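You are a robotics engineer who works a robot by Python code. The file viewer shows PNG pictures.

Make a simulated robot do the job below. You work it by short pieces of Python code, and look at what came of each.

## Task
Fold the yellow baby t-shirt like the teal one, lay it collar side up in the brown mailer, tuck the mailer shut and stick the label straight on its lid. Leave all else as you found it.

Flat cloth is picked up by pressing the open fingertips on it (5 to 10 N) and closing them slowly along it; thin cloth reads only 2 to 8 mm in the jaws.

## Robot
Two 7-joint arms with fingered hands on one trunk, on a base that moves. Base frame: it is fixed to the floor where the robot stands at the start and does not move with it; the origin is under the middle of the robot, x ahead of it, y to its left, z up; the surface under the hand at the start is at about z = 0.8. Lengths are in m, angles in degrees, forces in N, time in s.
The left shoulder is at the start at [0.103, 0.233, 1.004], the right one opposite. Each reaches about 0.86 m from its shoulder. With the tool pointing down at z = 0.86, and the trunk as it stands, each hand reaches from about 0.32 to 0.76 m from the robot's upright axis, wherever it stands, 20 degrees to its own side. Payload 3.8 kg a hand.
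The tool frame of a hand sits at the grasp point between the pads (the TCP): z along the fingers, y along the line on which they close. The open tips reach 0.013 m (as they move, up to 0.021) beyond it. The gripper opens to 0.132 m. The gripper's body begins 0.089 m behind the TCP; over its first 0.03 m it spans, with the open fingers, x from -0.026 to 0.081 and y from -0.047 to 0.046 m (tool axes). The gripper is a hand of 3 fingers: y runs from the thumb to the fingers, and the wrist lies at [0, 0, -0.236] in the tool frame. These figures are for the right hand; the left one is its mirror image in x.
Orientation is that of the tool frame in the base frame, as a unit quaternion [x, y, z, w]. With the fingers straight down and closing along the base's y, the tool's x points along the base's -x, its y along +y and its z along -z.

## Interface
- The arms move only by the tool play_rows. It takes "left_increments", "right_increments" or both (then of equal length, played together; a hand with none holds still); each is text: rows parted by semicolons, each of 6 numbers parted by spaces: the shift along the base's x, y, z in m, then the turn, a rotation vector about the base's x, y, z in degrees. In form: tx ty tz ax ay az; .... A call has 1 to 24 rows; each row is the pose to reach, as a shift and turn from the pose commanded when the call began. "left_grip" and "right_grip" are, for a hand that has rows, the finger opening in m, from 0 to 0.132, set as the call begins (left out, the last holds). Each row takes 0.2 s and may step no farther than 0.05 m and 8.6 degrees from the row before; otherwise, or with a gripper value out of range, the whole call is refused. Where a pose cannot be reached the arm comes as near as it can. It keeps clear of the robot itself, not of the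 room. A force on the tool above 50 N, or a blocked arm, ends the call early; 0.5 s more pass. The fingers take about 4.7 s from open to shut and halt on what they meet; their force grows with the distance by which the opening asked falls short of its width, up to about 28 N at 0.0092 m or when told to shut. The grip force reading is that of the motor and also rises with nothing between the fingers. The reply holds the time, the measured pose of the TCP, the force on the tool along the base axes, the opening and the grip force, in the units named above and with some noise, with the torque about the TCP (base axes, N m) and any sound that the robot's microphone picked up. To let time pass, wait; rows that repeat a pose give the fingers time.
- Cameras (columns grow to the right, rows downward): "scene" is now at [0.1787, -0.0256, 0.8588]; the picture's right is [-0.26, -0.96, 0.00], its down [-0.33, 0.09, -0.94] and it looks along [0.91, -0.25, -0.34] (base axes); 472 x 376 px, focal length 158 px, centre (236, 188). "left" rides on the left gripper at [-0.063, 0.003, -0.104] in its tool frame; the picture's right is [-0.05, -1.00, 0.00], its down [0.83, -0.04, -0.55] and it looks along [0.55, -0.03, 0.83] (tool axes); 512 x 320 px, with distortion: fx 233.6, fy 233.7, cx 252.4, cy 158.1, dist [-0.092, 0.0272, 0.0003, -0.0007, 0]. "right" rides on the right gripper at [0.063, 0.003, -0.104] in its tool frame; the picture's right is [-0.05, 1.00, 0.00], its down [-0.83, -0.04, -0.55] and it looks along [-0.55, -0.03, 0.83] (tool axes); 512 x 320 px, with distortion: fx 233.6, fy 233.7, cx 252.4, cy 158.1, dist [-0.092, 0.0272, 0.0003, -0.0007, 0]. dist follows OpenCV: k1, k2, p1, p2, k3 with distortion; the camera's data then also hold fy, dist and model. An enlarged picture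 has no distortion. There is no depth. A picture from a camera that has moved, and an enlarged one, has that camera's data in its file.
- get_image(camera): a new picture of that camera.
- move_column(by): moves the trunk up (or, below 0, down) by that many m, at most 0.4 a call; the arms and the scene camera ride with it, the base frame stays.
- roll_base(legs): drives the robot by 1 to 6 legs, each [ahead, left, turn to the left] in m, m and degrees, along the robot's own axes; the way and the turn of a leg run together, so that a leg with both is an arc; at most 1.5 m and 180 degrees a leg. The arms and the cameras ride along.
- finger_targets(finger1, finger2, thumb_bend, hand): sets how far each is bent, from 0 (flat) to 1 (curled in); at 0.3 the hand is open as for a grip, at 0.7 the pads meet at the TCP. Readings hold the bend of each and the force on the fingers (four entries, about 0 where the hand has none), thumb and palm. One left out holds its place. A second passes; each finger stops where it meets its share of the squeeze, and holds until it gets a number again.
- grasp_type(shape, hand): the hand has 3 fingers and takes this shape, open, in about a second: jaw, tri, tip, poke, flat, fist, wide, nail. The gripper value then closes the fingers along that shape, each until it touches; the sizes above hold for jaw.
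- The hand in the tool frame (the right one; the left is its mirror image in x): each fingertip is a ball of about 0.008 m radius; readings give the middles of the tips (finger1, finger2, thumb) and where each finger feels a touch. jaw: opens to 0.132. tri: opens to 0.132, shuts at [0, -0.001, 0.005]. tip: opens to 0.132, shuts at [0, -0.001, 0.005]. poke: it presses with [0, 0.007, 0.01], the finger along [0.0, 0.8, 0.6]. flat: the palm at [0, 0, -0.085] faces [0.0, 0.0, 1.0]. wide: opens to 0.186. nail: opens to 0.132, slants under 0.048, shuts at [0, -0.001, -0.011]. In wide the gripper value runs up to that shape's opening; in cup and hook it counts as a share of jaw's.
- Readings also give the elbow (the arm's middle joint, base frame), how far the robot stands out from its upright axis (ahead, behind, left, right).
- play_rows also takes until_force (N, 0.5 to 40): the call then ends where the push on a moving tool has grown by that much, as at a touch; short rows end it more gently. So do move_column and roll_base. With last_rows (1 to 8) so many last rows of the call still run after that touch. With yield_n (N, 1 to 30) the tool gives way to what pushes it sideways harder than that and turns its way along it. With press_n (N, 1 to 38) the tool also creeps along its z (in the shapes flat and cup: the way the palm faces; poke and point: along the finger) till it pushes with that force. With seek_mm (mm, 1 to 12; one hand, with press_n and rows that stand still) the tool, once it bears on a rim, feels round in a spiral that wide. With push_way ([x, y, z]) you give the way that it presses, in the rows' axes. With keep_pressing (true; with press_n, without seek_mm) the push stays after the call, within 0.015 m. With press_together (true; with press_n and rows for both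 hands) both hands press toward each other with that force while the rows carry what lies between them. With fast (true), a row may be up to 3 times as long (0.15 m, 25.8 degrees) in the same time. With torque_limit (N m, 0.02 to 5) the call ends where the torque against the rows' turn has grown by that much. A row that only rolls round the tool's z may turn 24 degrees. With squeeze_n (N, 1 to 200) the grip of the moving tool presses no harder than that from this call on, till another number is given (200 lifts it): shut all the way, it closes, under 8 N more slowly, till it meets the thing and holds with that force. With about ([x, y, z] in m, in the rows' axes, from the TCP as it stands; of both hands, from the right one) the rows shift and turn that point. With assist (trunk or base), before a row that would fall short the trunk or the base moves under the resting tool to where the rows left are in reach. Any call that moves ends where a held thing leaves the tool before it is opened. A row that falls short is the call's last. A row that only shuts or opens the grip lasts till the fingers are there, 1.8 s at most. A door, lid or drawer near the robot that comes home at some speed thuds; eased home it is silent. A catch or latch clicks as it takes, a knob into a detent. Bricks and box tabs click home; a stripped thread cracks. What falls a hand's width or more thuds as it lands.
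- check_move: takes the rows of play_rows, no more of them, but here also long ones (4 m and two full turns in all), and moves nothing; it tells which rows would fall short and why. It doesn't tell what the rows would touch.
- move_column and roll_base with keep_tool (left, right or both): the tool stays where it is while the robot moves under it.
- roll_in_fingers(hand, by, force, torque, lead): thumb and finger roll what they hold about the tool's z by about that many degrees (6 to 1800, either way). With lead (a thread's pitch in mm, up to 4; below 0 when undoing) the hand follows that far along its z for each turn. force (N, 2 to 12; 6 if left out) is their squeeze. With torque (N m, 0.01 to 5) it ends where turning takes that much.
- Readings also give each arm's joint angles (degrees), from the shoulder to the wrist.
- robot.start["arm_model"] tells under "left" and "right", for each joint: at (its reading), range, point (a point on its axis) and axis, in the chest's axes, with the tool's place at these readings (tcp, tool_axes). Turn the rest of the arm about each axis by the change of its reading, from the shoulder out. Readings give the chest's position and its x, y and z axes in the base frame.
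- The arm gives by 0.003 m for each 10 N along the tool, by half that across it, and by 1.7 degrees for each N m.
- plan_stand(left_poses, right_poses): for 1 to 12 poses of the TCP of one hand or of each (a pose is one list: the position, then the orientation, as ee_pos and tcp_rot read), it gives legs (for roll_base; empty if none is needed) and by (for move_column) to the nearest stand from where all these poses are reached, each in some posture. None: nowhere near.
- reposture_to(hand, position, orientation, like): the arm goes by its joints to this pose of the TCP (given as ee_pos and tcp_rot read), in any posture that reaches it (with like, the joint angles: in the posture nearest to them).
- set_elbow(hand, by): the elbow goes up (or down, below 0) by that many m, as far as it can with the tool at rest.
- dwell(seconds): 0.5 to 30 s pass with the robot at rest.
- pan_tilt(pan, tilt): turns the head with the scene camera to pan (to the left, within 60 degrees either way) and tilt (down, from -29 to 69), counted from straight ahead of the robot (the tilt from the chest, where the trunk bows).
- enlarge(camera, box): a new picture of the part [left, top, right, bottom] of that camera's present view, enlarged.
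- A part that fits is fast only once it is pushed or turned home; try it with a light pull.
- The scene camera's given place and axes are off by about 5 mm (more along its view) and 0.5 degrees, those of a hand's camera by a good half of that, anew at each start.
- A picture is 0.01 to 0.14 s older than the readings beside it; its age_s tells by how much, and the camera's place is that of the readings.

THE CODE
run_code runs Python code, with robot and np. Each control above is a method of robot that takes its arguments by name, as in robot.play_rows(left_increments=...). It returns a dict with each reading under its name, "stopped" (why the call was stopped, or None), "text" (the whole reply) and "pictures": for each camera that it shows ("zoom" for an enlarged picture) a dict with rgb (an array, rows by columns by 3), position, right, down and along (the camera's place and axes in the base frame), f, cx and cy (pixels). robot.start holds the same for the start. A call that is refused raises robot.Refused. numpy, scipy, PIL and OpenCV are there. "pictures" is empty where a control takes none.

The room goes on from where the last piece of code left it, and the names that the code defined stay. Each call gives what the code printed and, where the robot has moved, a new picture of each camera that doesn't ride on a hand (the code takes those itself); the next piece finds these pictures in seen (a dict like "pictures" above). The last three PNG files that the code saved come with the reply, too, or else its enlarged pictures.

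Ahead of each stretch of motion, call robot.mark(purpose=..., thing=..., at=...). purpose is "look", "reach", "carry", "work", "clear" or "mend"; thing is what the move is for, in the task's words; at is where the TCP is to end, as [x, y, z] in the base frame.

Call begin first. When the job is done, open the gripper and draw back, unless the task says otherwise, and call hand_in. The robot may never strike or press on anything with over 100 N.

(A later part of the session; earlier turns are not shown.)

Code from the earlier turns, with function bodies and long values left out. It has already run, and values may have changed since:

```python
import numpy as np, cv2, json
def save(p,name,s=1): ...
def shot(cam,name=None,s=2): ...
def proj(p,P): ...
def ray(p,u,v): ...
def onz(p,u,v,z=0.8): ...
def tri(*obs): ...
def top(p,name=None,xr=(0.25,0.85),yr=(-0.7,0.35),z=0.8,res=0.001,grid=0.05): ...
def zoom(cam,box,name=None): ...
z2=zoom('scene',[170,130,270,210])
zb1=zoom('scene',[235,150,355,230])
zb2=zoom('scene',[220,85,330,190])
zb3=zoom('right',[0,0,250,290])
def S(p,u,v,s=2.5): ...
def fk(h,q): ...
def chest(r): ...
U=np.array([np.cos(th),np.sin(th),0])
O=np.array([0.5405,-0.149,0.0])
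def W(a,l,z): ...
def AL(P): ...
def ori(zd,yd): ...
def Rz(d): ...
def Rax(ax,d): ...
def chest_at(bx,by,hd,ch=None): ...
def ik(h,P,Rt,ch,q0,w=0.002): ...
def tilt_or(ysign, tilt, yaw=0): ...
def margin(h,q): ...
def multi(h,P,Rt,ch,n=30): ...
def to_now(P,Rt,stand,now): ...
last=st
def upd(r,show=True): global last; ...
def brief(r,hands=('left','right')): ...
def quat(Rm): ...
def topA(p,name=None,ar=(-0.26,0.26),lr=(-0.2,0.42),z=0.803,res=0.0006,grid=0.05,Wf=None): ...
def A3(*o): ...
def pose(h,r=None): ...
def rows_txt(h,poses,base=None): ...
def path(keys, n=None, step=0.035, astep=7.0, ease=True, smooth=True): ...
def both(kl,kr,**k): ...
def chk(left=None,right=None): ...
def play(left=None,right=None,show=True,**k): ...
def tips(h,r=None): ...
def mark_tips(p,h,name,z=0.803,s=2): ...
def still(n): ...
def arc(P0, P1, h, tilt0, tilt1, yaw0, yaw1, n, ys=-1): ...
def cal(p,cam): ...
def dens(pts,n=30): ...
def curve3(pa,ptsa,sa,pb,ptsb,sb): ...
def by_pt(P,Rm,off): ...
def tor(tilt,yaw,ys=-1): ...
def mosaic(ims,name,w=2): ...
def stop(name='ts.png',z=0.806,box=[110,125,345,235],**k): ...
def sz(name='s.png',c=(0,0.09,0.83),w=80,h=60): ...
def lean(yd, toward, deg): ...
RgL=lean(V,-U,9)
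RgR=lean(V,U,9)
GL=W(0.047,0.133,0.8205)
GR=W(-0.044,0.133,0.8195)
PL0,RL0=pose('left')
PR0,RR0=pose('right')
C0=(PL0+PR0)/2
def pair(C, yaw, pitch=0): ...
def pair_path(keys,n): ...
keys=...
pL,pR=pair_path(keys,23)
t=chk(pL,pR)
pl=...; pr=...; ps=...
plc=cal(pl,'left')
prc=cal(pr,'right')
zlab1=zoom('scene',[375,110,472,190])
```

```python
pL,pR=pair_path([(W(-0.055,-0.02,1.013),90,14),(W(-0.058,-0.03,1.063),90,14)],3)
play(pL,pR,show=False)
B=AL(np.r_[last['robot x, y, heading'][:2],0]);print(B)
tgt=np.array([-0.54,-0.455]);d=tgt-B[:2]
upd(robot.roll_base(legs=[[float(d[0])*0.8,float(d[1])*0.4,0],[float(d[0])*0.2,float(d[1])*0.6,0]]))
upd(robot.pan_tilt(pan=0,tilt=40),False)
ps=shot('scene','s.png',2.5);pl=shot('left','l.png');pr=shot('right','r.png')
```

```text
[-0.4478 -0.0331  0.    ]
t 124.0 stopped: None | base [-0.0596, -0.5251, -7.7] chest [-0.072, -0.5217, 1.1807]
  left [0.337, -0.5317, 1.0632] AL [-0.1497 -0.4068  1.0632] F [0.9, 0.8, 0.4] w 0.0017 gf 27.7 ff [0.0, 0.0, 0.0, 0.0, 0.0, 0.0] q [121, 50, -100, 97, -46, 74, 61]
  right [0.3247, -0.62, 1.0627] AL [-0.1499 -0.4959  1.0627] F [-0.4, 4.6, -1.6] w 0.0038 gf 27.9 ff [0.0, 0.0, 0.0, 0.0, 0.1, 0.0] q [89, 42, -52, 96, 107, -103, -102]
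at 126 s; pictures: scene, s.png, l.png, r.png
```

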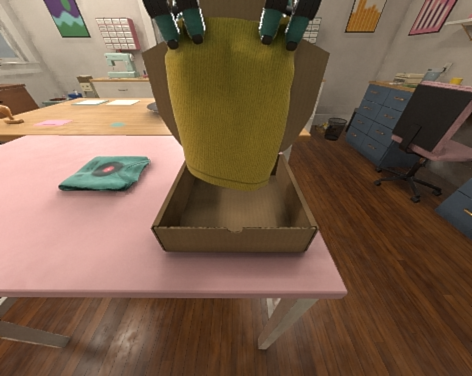

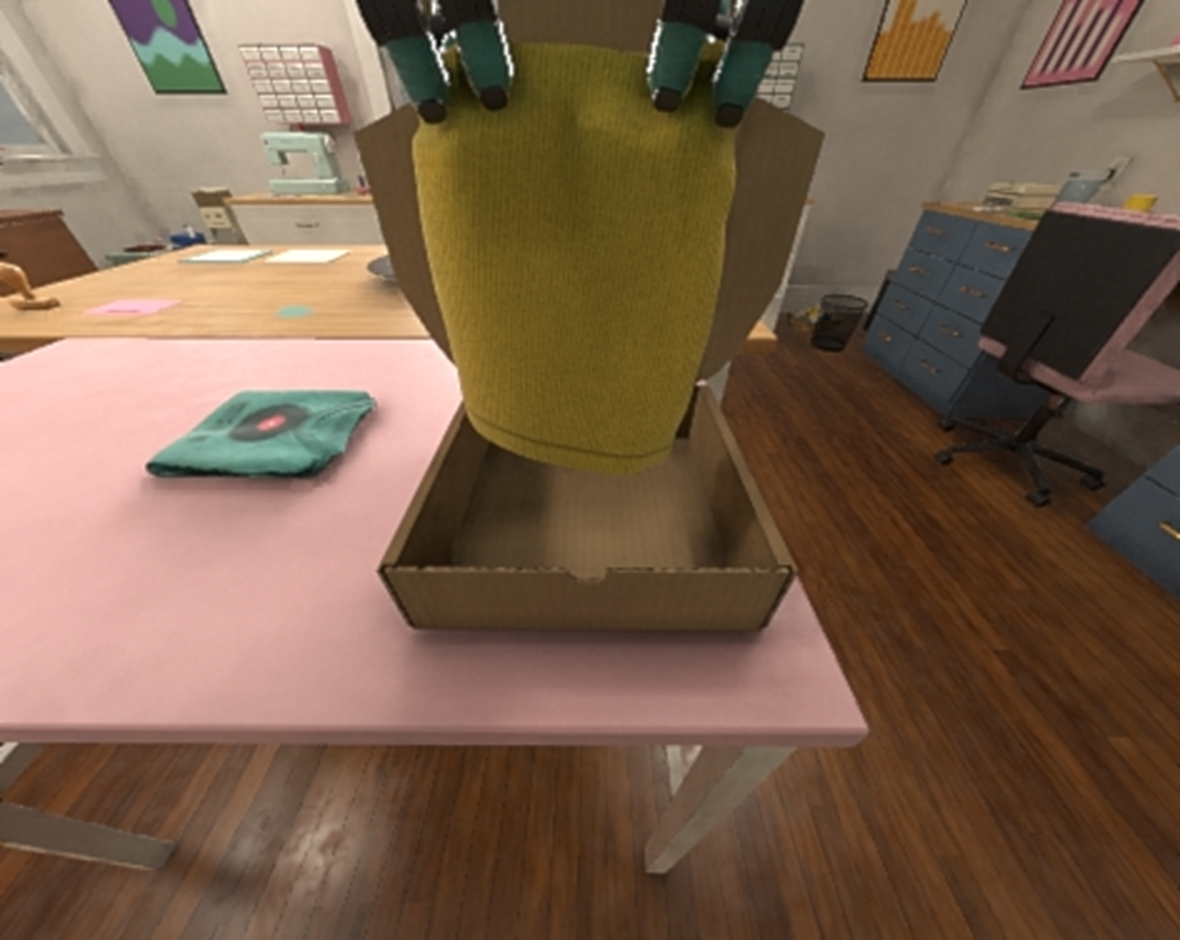

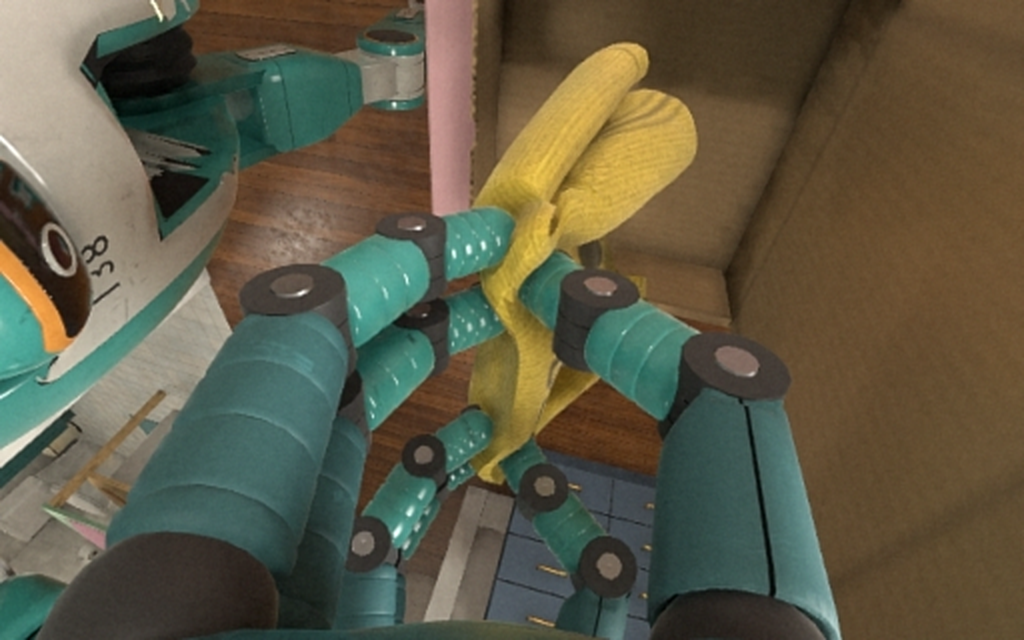

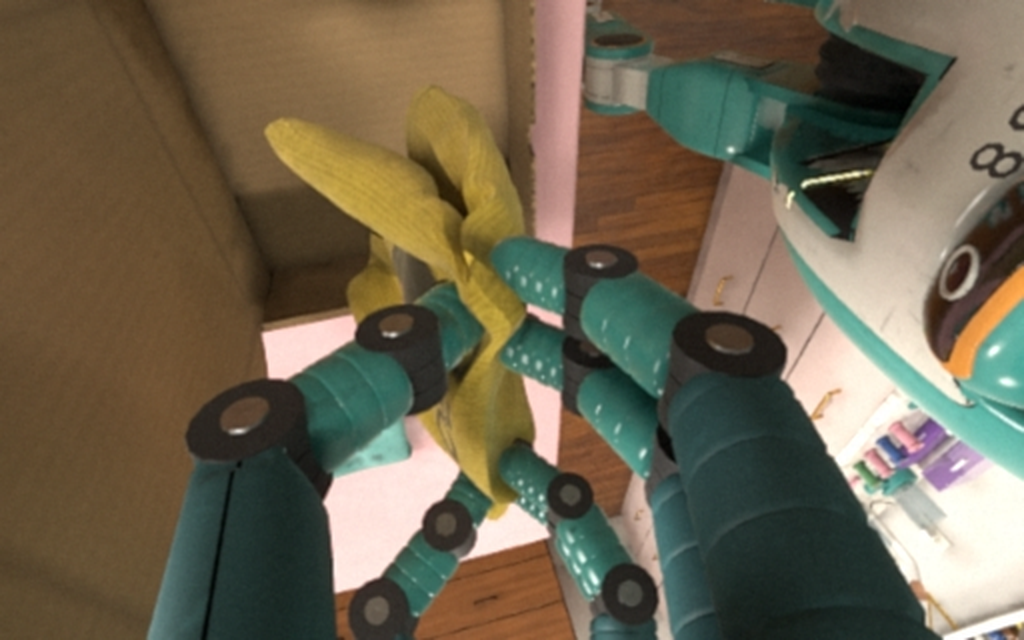

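```python
zB=zoom('scene',[140,140,330,265]);save(zB,'z1.png',2.5)
plc=cal(pl,'left');prc=cal(pr,'right')
for n,(u,v,z) in dict(FLt=(380,569,.863),FRt=(796,570,.863),FLb=(413,628,.8),FRb=(764,628,.8),BRt=(706,385,.863)).items(): print(n,AL(onz(*S(ps,u,v),z)))
print('FLt tri',A3(S(ps,380,569),S(zb1,753,592)))
print('FRt tri',A3(S(ps,796,570),S(zb1,1103,387)))
print('wingL',A3(S(ps,356,132),S(zb2,328,333),S(zb3,620,566)))
print('wingR',A3(S(ps,824,133),S(zb2,858,318)))
print('L cam: back right inner bottom',AL(onz(*S(plc,725,271,2),.803)),' top',AL(onz(*S(plc,731,320,2),.863)),'front wall',AL(onz(*S(plc,473,100,2),.863)),AL(onz(*S(plc,497,120,2),.803)))
print('R cam: back left inner bottom',AL(onz(*S(prc,271,272,2),.803)),' top',AL(onz(*S(prc,262,325,2),.863)),'front wall',AL(onz(*S(prc,534,100,2),.863)),AL(onz(*S(prc,506,100,2),.803)))
```

```text
FLt [-0.2136 -0.3367  0.863 ]
FRt [-0.2138 -0.5668  0.863 ]
FLb [-0.2141 -0.337   0.8   ]
FRb [-0.2136 -0.5669  0.8   ]
BRt [ 0.0006 -0.5645  0.863 ]
FLt tri (array([-0.2154, -0.3382,  0.8651]), [0.0002, 0.0002])
FRt tri (array([-0.2161, -0.5652,  0.8651]), [0.0007, 0.0007])
wingL (array([ 0.0015, -0.2985,  1.0493]), [0.0022, 0.0009, 0.0026])
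wingR (array([-0.0035, -0.6065,  1.0476]), [0.0008, 0.0008])
L cam: back right inner bottom [-0.0109 -0.5598  0.803 ]  top [-0.0109 -0.5632  0.863 ] front wall [-0.2181 -0.43    0.863 ] [-0.217 -0.463  0.803]
R cam: back left inner bottom [-0.0049 -0.357   0.803 ]  top [-0.003  -0.3516  0.863 ] front wall [-0.2166 -0.4835  0.863 ] [-0.2133 -0.4659  0.803 ]
at 126 s; pictures: z1.png
```

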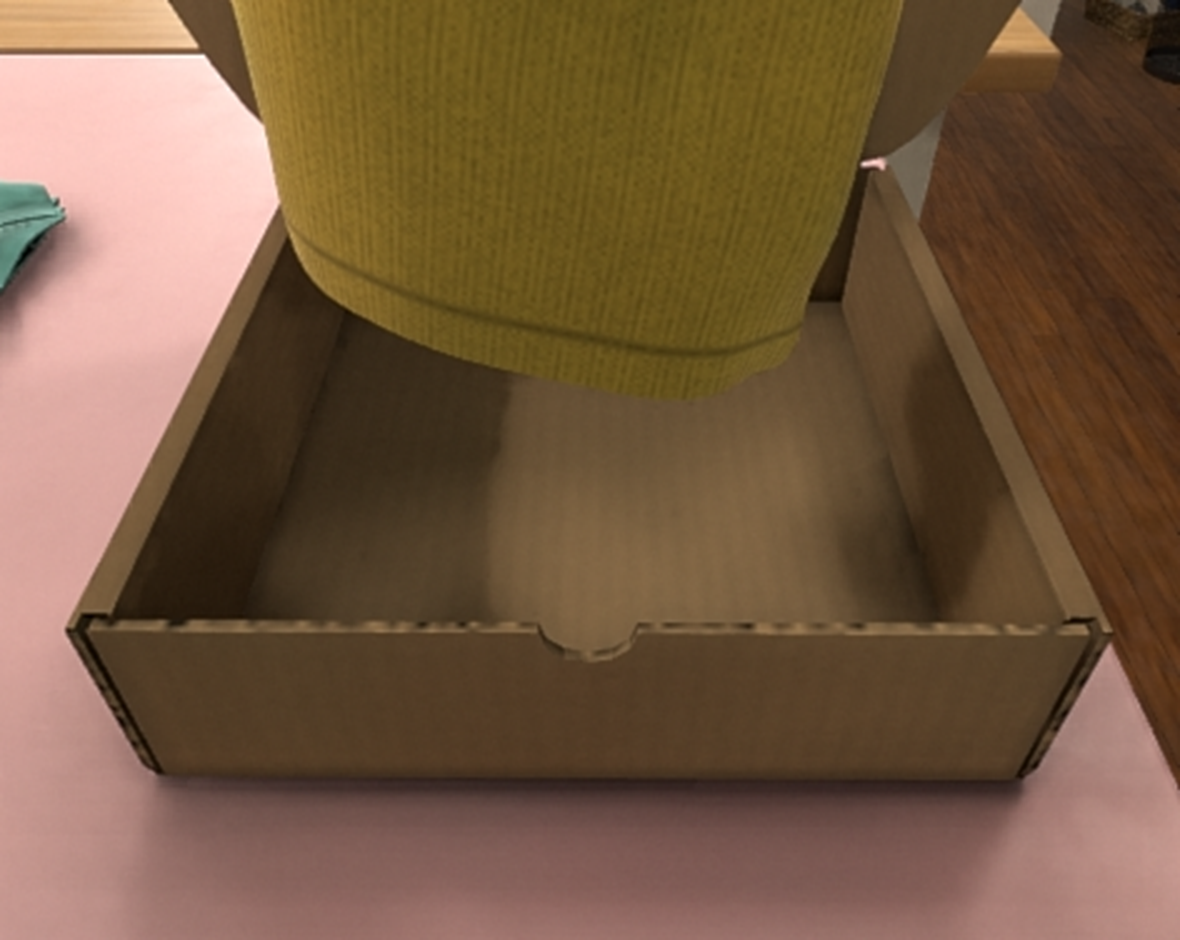

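```python
LC=-0.452
def cur_pair(): return (pose('left')[0]+pose('right')[0])/2
pL,pR=pair_path([(cur_pair(),90,14),(W(-0.105,LC,1.04),90,-4),(W(-0.085,LC,0.995),90,-15)],8)
t=chk(pL,pR)
if 'every row is in reach' in t:
    play(pL,pR)
    ps=shot('scene','s.png',2.5);pl=shot('left','l.png');pr=shot('right','r.png')
```

```text
every row is in reach
left fingertips at the last pose, as now bent (base frame): [[0.401, -0.53, 0.988], [0.398, -0.553, 0.992], [0.415, -0.543, 0.996]]
right fingertips at the last pose, as now bent (base frame): [[0.387, -0.64, 0.988], [0.389, -0.616, 0.992], [0.403, -0.631, 0.996]]
t 128.1 stopped: None | base [-0.0596, -0.5255, -7.7] chest [-0.0724, -0.5233, 1.1806]
  left [0.4002, -0.5416, 0.9957] AL [-0.0857 -0.408   0.9957] F [1.2, 0.4, 0.4] w 0.002 gf 28.2 ff [0.0, 0.0, 0.0, 0.1, 0.0, 0.0] q [124, 49, -111, 112, -83, 48, 82]
  right [0.3893, -0.629, 0.9947] AL [-0.0847 -0.4961  0.9947] F [-0.6, 2.9, -1.2] w 0.0041 gf 28.2 ff [0.0, 0.1, 0.0, 0.0, 0.0, 0.1] q [83, 45, -59, 110, 76, -88, -101]
  > left joints allow a turn about the tool's z of: [250.0, -120.0]
  > right joints allow a turn about the tool's z of: [280.0, -70.0]
at 131 s; pictures: scene, s.png, l.png, r.png
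```

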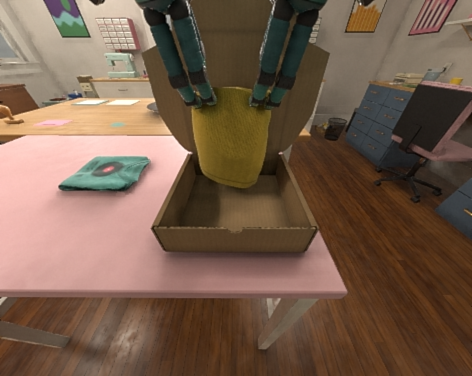

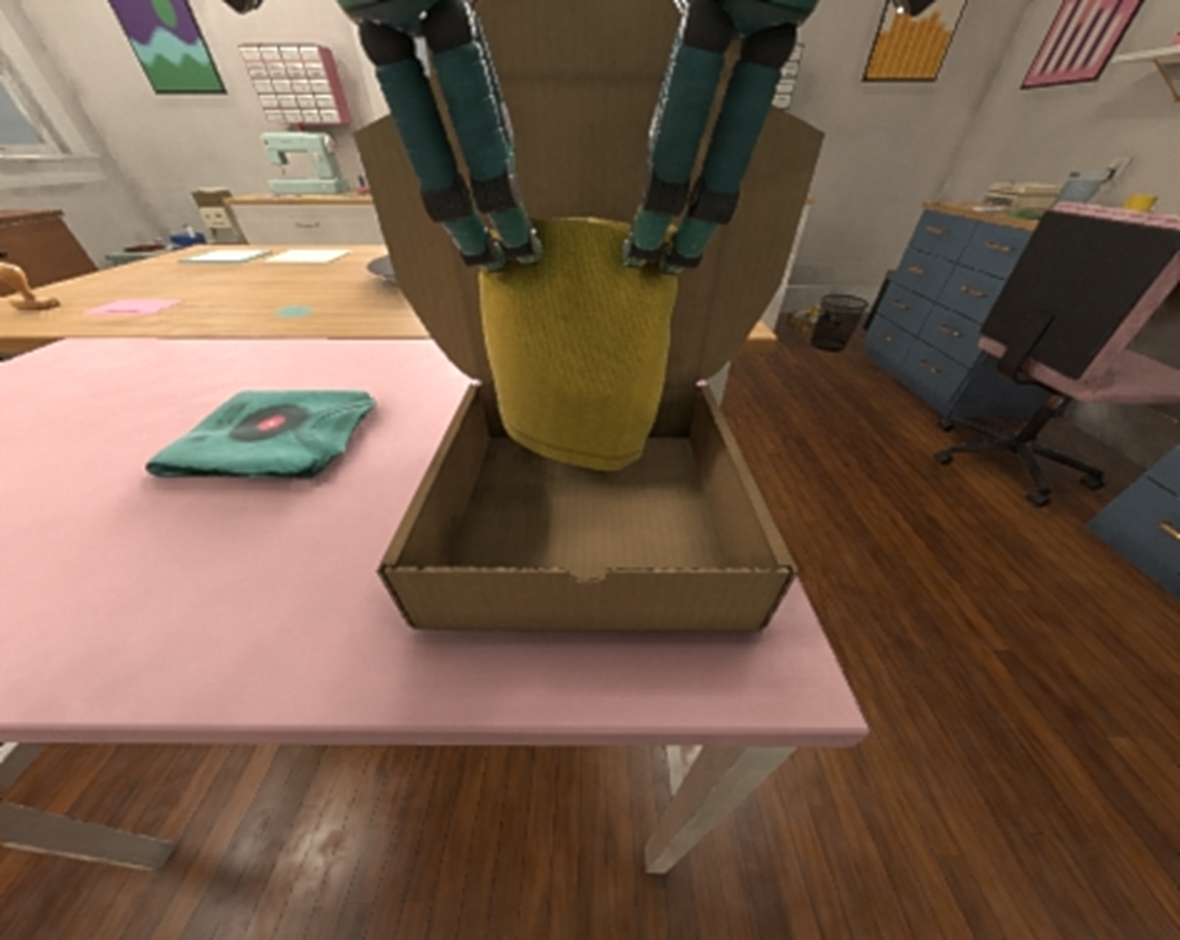

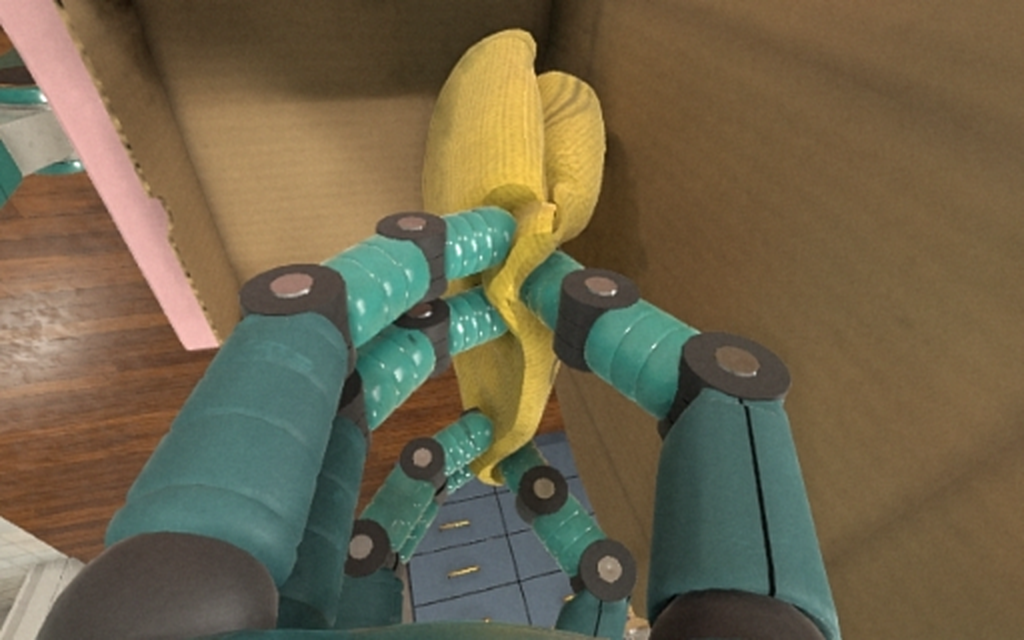

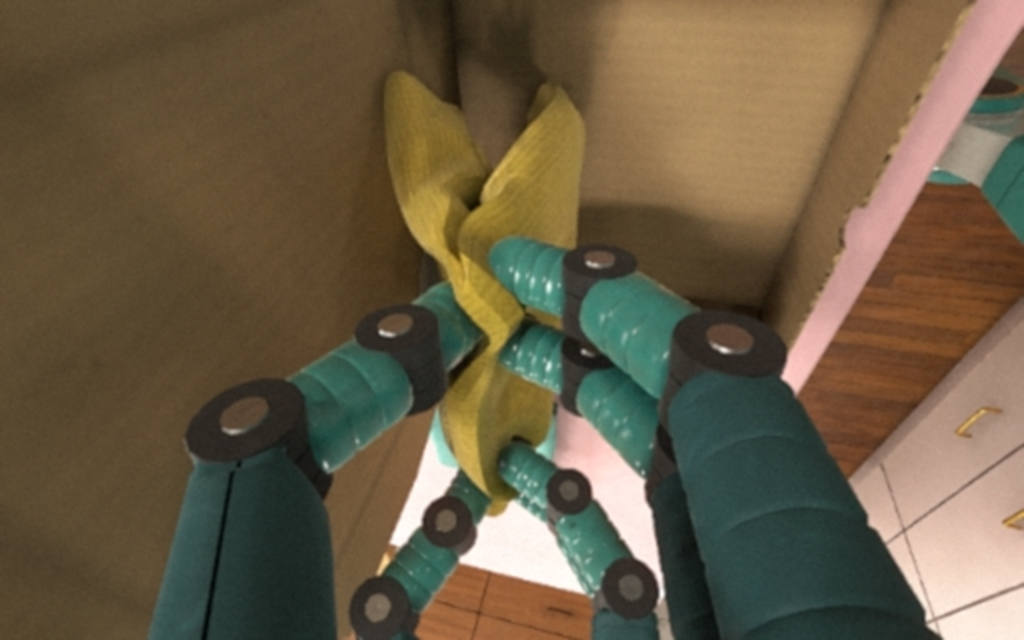

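```python
LC=-0.455
pL,pR=pair_path([(cur_pair(),90,-15),(W(-0.070,LC,0.976),90,-17),(W(-0.100,LC,0.955),90,-12),(W(-0.135,LC,0.918),90,-4),(W(-0.158,LC,0.872),90,6)],13)
t=chk(pL,pR)
if 'every row is in reach' in t:
    play(pL,pR)
    ps=shot('scene');zB=zoom('scene',[140,120,330,265]);save(zB,'s.png',2.5);pl=shot('left','l.png');pr=shot('right','r.png')
```

```text
every row is in reach
left fingertips at the last pose, as now bent (base frame): [[0.328, -0.522, 0.865], [0.325, -0.545, 0.87], [0.342, -0.535, 0.867]]
right fingertips at the last pose, as now bent (base frame): [[0.312, -0.633, 0.865], [0.316, -0.61, 0.87], [0.33, -0.624, 0.867]]
t 137.4 stopped: None | base [-0.0597, -0.5255, -7.7] chest [-0.072, -0.5233, 1.1802]
  left [0.3296, -0.5329, 0.8712] AL [-0.1568 -0.409   0.8712] F [0.8, 0.0, 0.8] w 0.002 gf 28.0 ff [0.0, 0.0, 0.1, 0.0, 0.0, 0.0] q [108, 43, -112, 106, -71, 47, 73]
  right [0.3158, -0.6228, 0.8717] AL [-0.1583 -0.4999  0.8717] F [-0.3, 4.5, -1.6] w 0.0041 gf 27.6 ff [0.1, 0.0, 0.1, 0.0, 0.0, 0.0] q [71, 41, -64, 106, 82, -86, -104]
  > left joints allow a turn about the tool's z of: [250.0, -140.0]
  > right joints allow a turn about the tool's z of: [280.0, -70.0]
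at 137 s; pictures: scene, s.png, l.png, r.png
```

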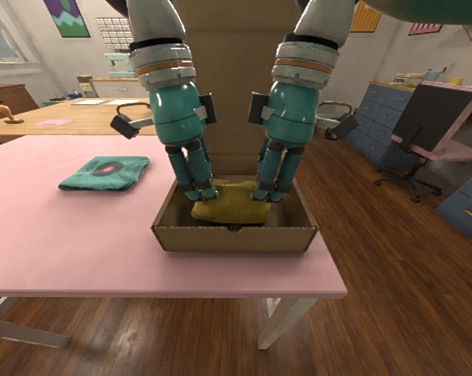

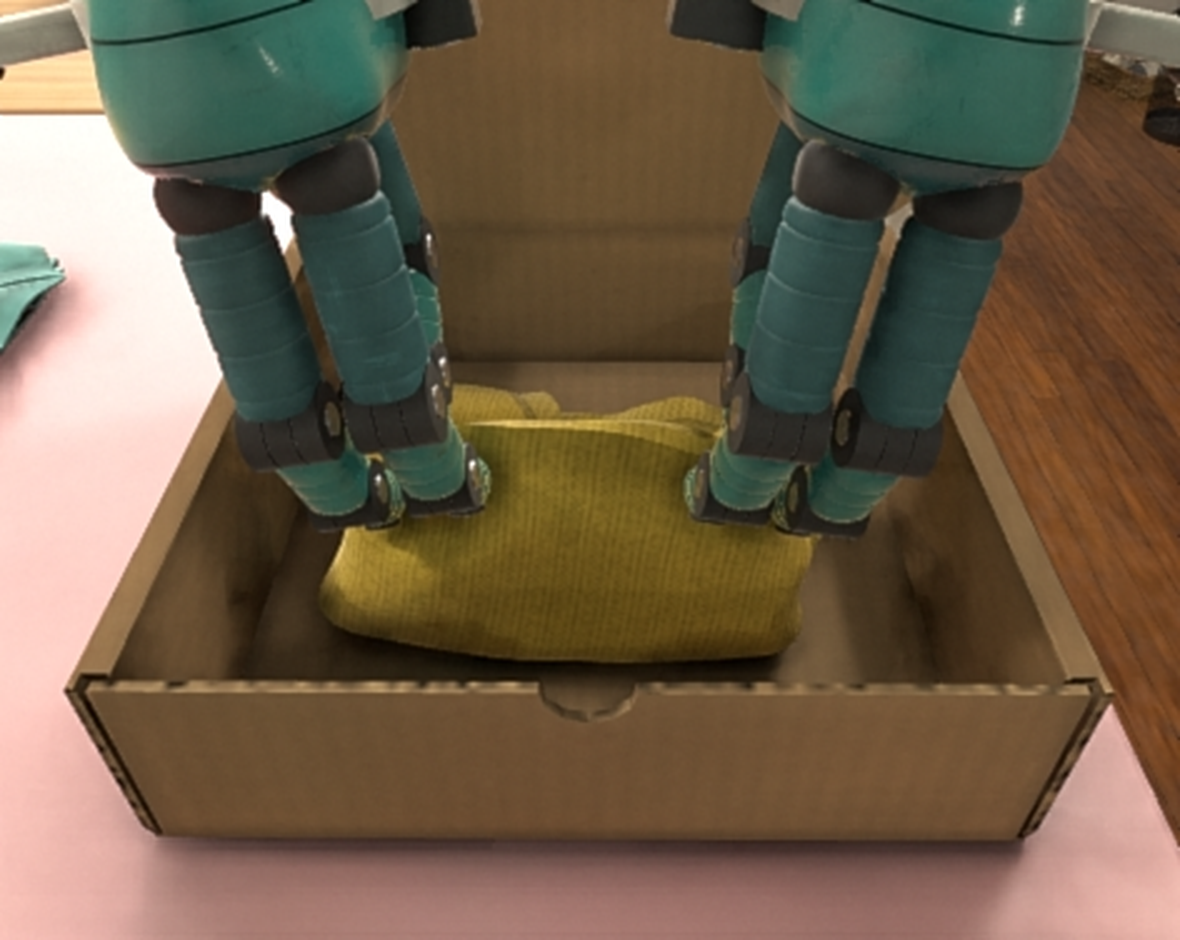

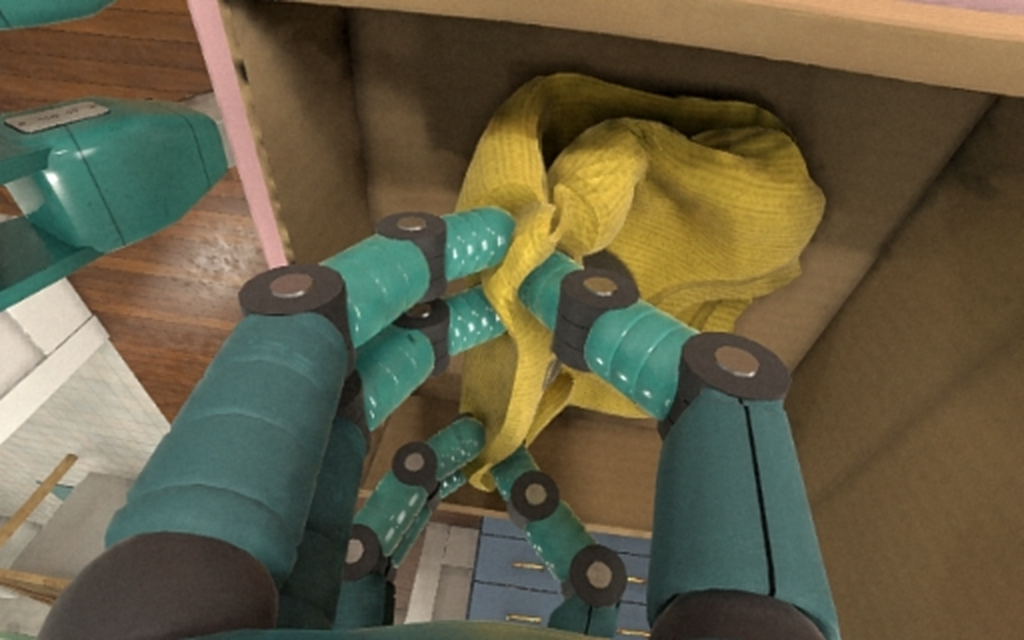

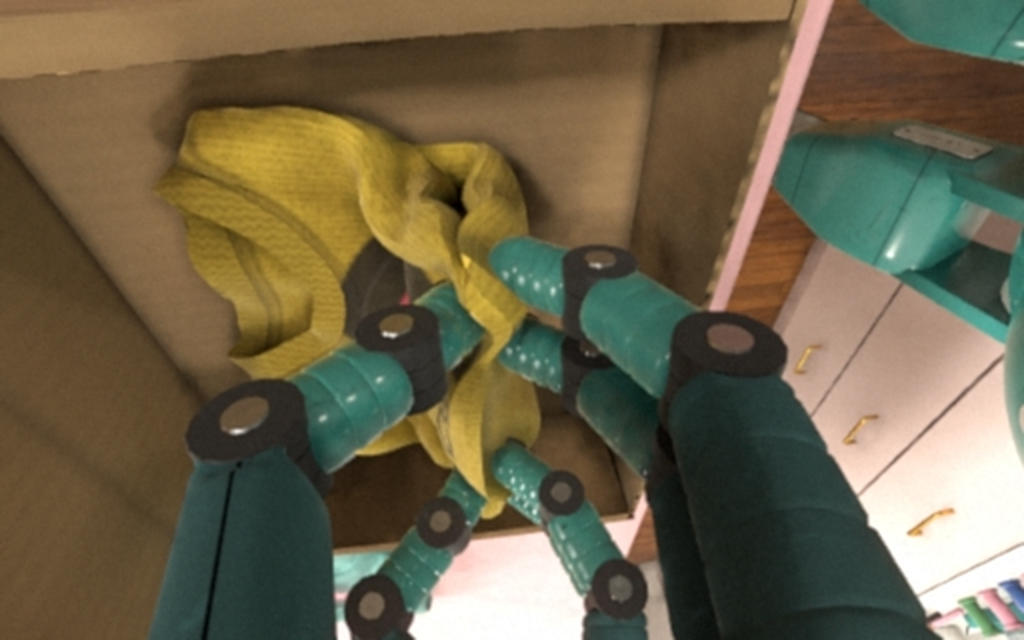

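```python
plc=cal(pl,'left');prc=cal(pr,'right')
print('collar tip L',A3(S(plc,801,272,2),S(prc,230,355,2)))
for z in (0.805,0.82):
  print(z,'tipR',AL(onz(*S(prc,157,190,2),z)),'shR',AL(onz(*S(prc,190,113,2),z)),'shL',AL(onz(*S(plc,824,200,2),z)),'hemL',AL(onz(*S(plc,785,125,2),z)),'bellyL',AL(onz(*S(plc,540,78,2),z)),'bellyR',AL(onz(*S(prc,487,143,2),z)))
topA(plc,'tl.png',ar=(-0.23,0.02),lr=(-0.58,-0.32),z=0.812,res=0.0004,grid=0.02)
topA(prc,'tr.png',ar=(-0.23,0.02),lr=(-0.58,-0.32),z=0.812,res=0.0004,grid=0.02)
```

```text
collar tip L (array([-0.0371, -0.4365,  0.8065]), [0.0021, 0.0021])
0.805 tipR [-0.0435 -0.516   0.805 ] shR [-0.0666 -0.5395  0.805 ] shL [-0.0456 -0.4046  0.805 ] hemL [-0.0713 -0.3805  0.805 ] bellyL [-0.1533 -0.3757  0.805 ] bellyR [-0.1585 -0.5193  0.805 ]
0.82 tipR [-0.0538 -0.5223  0.82  ] shR [-0.0747 -0.5436  0.82  ] shL [-0.0553 -0.3978  0.82  ] hemL [-0.0786 -0.376   0.82  ] bellyL [-0.1529 -0.3716  0.82  ] bellyR [-0.1577 -0.5254  0.82  ]
at 137 s; pictures: tl.png, tr.png
```

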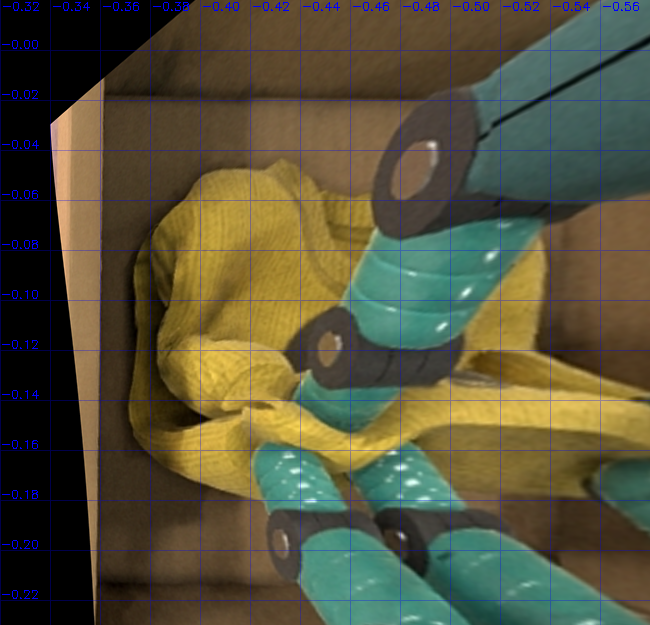

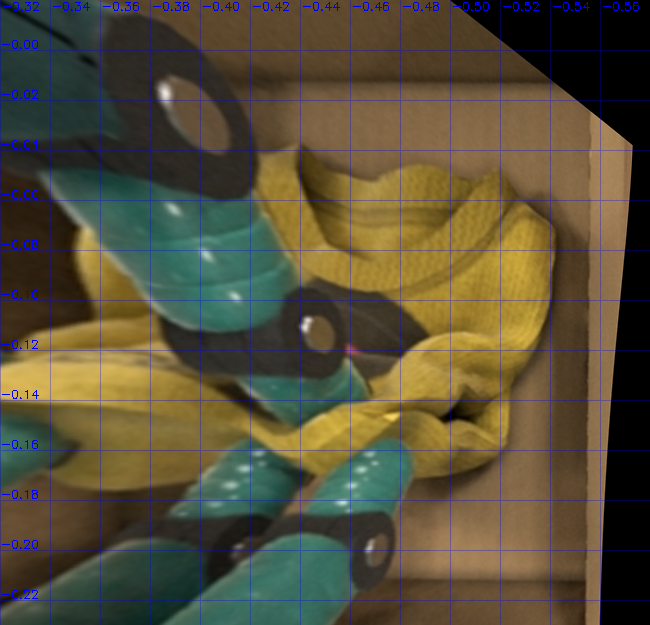

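```python
LC=-0.452
robot.mark(purpose="mend",thing="folded yellow t-shirt, lay it farther back in the mailer",at=W(-0.17,-0.41,0.825).tolist())
pL,pR=pair_path([(cur_pair(),90,6),(W(-0.125,LC,0.935),90,-10),(W(-0.075,LC,0.985),90,-30),(W(-0.045,LC,0.984),90,-40)],10)
t=chk(pL,pR)
if 'every row is in reach' in t:
    play(pL,pR)
    ps=shot('scene');zB=zoom('scene',[140,70,330,265]);save(zB,'s.png',2.5);pl=shot('left','l.png');pr=shot('right','r.png')
```

```text
every row is in reach
left fingertips at the last pose, as now bent (base frame): [[0.443, -0.536, 0.977], [0.438, -0.56, 0.981], [0.451, -0.549, 0.991]]
right fingertips at the last pose, as now bent (base frame): [[0.43, -0.646, 0.978], [0.431, -0.622, 0.981], [0.442, -0.636, 0.991]]
t 139.9 stopped: None | base [-0.0597, -0.5255, -7.7] chest [-0.0719, -0.5235, 1.1802]
  left [0.4401, -0.5469, 0.9843] AL [-0.0455 -0.4078  0.9843] F [0.9, -0.3, 0.4] w 0.002 gf 28.3 ff [0.0, 0.0, 0.0, 0.0, 0.1, 0.0] q [123, 46, -117, 122, -131, 51, 121]
  right [0.4285, -0.6347, 0.9839] AL [-0.045  -0.4964  0.9839] F [-0.5, 2.5, -1.1] w 0.0041 gf 28.2 ff [0.0, 0.1, 0.0, 0.0, 0.0, 0.0] q [80, 46, -66, 121, 44, -83, -93]
  > left joints allow a turn about the tool's z of: [330.0, -120.0]
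  > right joints allow a turn about the tool's z of: [260.0, -150.0]
at 141 s; pictures: scene, s.png, l.png, r.png
```

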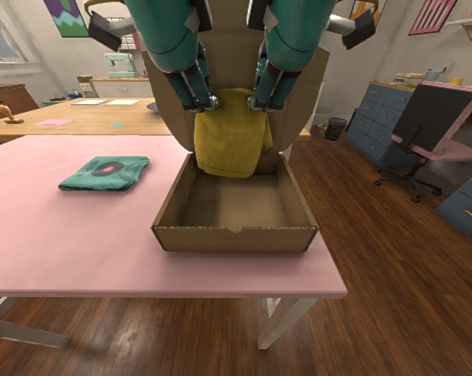

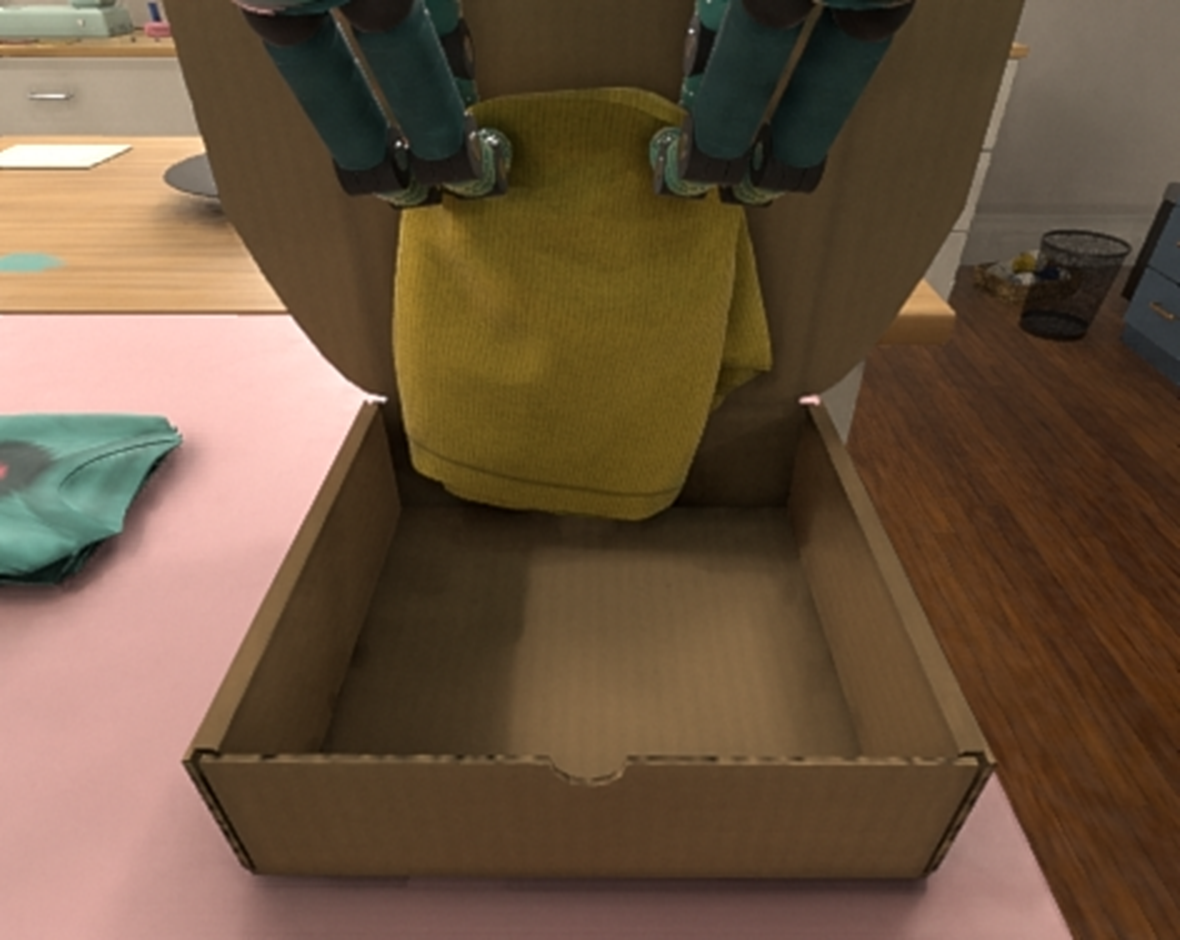

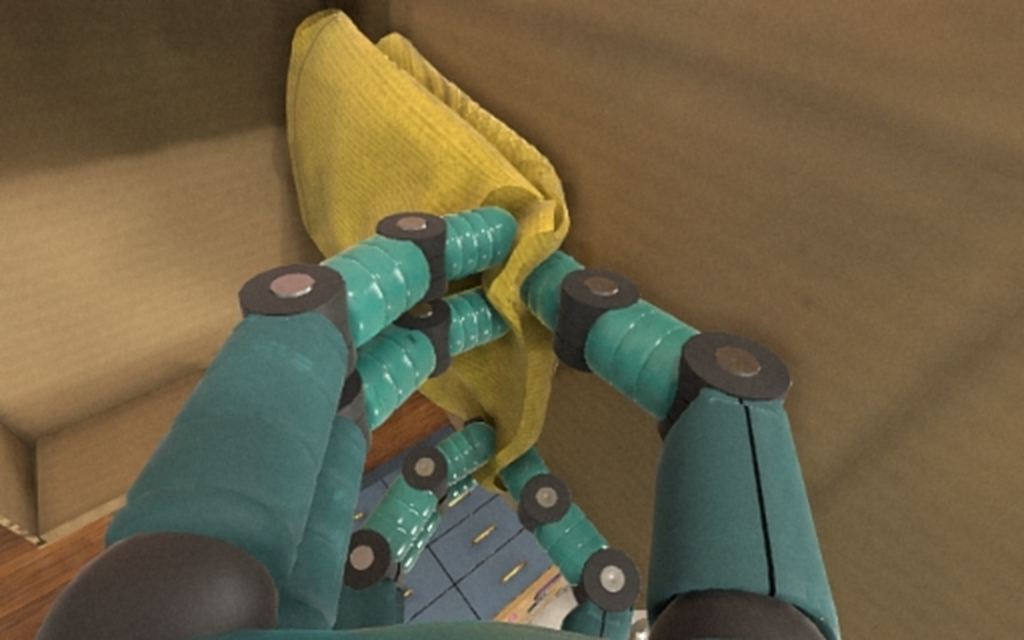

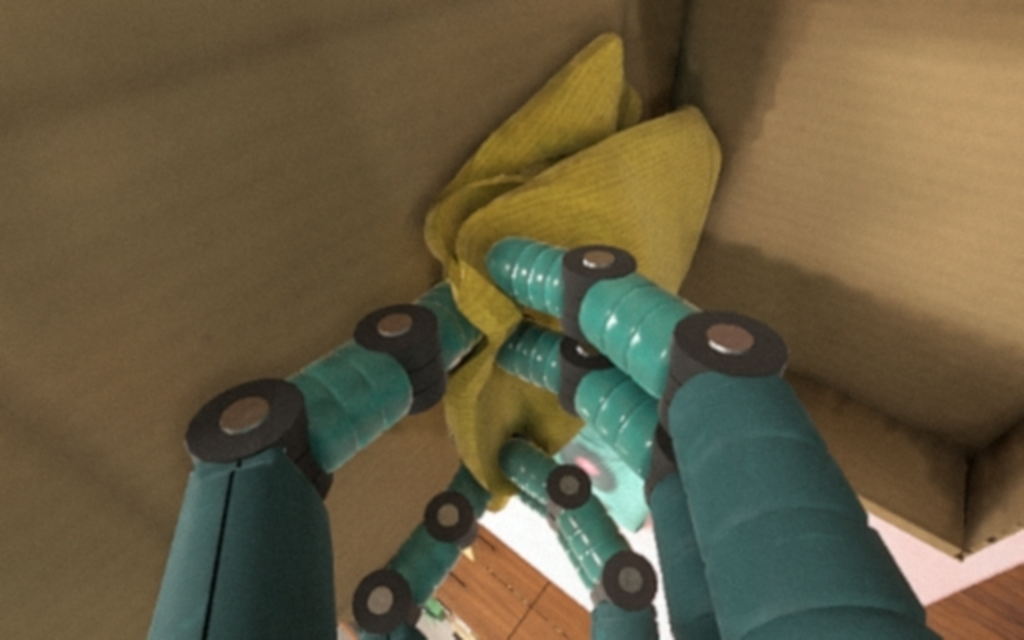

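```python
robot.mark(purpose="carry",thing="folded yellow t-shirt into the brown mailer",at=W(-0.165,-0.405,0.83).tolist())
pL,pR=pair_path([(cur_pair(),90,-40),(W(-0.048,LC-0.013,0.968),90,-38),(W(-0.075,LC-0.002,0.943),90,-27),(W(-0.107,LC+0.010,0.912),90,-13),(W(-0.145,LC+0.008,0.870),90,6),(W(-0.164,LC+0.004,0.846),90,18)],15)
t=chk(pL,pR)
if 'every row is in reach' in t:
    play(pL,pR)
    ps=shot('scene');zB=zoom('scene',[140,120,330,265]);save(zB,'s.png',2.5);pl=shot('left','l.png');pr=shot('right','r.png')
```

```text
every row is in reach
left fingertips at the last pose, as now bent (base frame): [[0.32, -0.515, 0.841], [0.32, -0.539, 0.845], [0.335, -0.528, 0.839]]
right fingertips at the last pose, as now bent (base frame): [[0.308, -0.625, 0.841], [0.312, -0.602, 0.844], [0.325, -0.616, 0.839]]
t 144.8 stopped: None | base [-0.0597, -0.5255, -7.7] chest [-0.0729, -0.5231, 1.1809]
  left [0.3236, -0.5263, 0.8465] AL [-0.1637 -0.4032  0.8465] F [1.1, 0.7, 0.6] w 0.002 gf 27.6 ff [0.0, 0.0, 0.1, 0.0, 0.0, 0.0] q [101, 40, -109, 94, -58, 55, 59]
  right [0.3116, -0.6149, 0.8464] AL [-0.1636 -0.4927  0.8464] F [-0.4, 4.7, -1.5] w 0.0041 gf 27.7 ff [0.0, 0.0, 0.0, 0.0, 0.1, 0.0] q [70, 36, -65, 93, 90, -88, -111]
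  > left joints allow a turn about the tool's z of: [240.0, -150.0]
  > right joints allow a turn about the tool's z of: [280.0, -60.0]
at 145 s; pictures: scene, s.png, l.png, r.png
```

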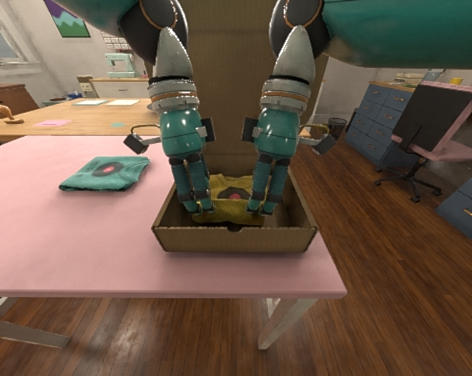

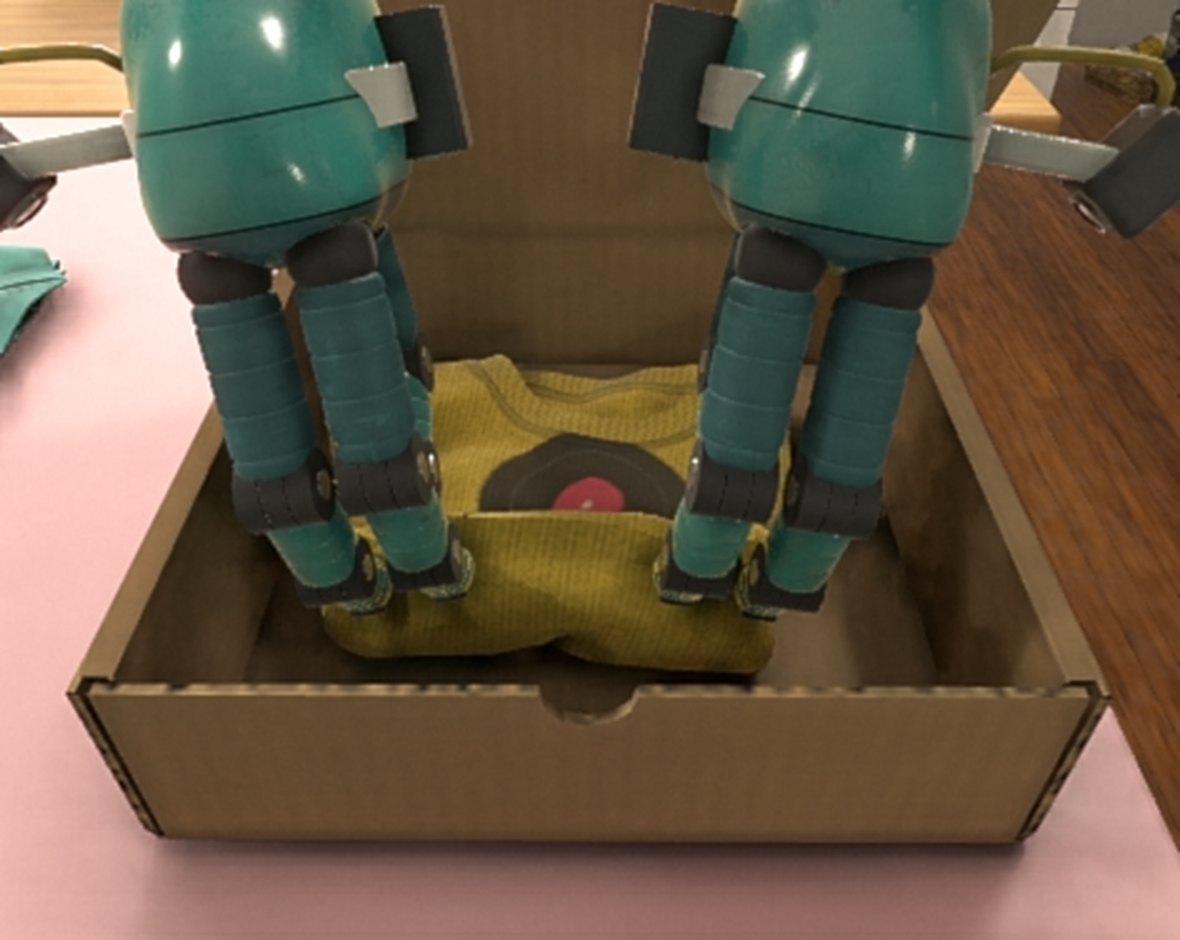

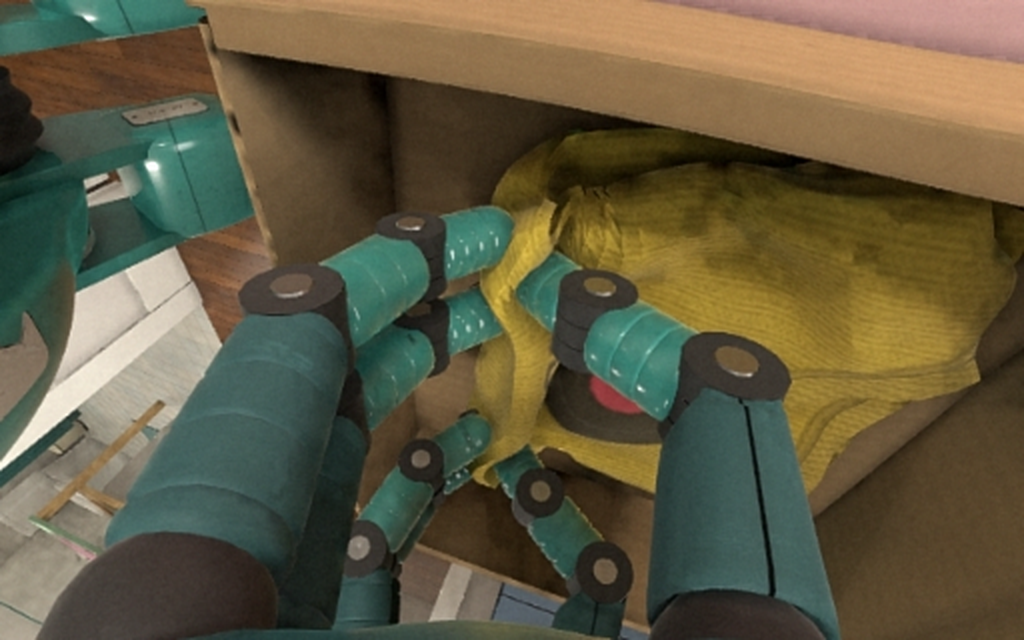

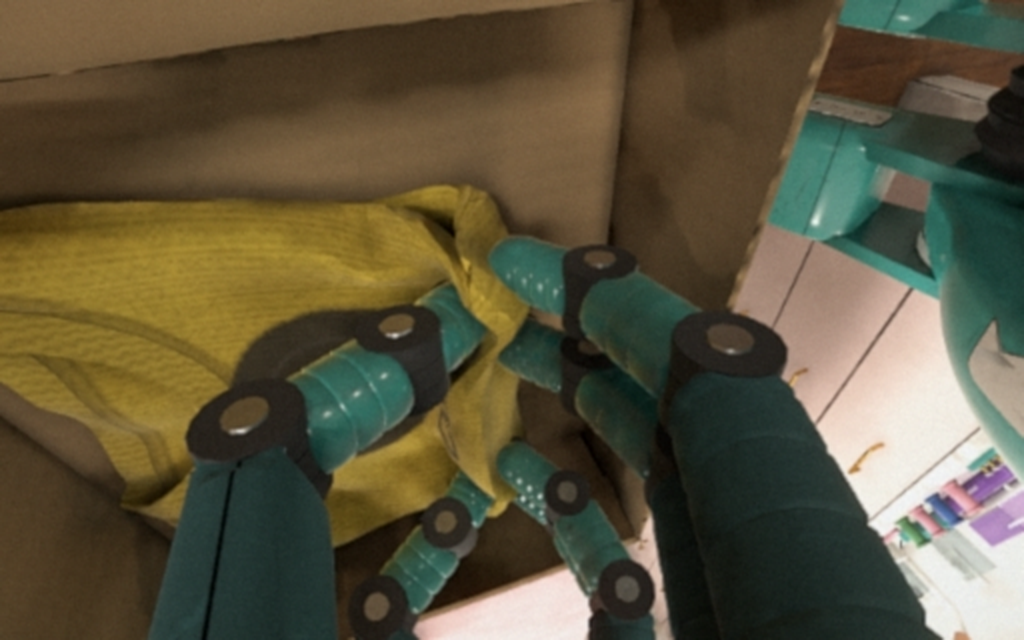

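```python
pL,pR=pair_path([(cur_pair(),90,18),(W(-0.168,LC+0.002,0.835),90,23)],2)
play(pL,pR)
robot.mark(purpose="clear",thing="folded yellow t-shirt",at=W(-0.165,-0.405,0.90).tolist())
pL,pR=pair_path([(cur_pair(),90,23),(W(-0.163,LC+0.002,0.843),90,23),(W(-0.165,LC+0.002,0.862),90,20),(W(-0.168,LC+0.002,0.905),90,8)],8)
play(pL,pR,left_grip=0.02,right_grip=0.02)
ps=shot('scene');zB=zoom('scene',[140,120,330,265]);save(zB,'s.png',2.5);pl=shot('left','l.png');pr=shot('right','r.png')
```

```text
t 145.8 stopped: None | base [-0.0597, -0.5255, -7.7] chest [-0.0729, -0.5231, 1.1809]
  left [0.3182, -0.5282, 0.8357] AL [-0.1688 -0.4059  0.8357] F [1.2, 1.0, 1.2] w 0.002 gf 28.2 ff [0.0, 0.1, 0.0, 0.0, 0.1, 0.0] q [98, 37, -108, 89, -54, 60, 55]
  right [0.3072, -0.616, 0.8349] AL [-0.1678 -0.4943  0.8349] F [-0.3, 5.1, -0.8] w 0.0041 gf 27.9 ff [0.0, 0.0, 0.1, 0.0, 0.1, 0.1] q [69, 34, -65, 88, 94, -90, -115]
  > left joints allow a turn about the tool's z of: [230.0, -150.0]
  > right joints allow a turn about the tool's z of: [290.0, -50.0]
t 147.8 stopped: None | base [-0.0597, -0.5255, -7.7] chest [-0.0726, -0.523, 1.1807]
  left [0.3189, -0.5271, 0.9049] AL [-0.1682 -0.4047  0.9049] F [1.2, 1.1, 0.4] w 0.0215 gf 0.1 ff [0.0, 0.0, 0.0, 0.1, 0.0, 0.0] q [113, 45, -112, 108, -65, 49, 71]
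  right [0.3068, -0.6165, 0.9038] AL [-0.1681 -0.4949  0.9038] F [-0.5, 3.7, -1.6] w 0.0203 gf 0.0 ff [0.1, 0.0, 0.0, 0.0, 0.1, 0.1] q [74, 42, -63, 107, 88, -88, -101]
  > left joints allow a turn about the tool's z of: [250.0, -150.0]
  > right joints allow a turn about the tool's z of: [280.0, -70.0]
at 148 s; pictures: scene, s.png, l.png, r.png
```

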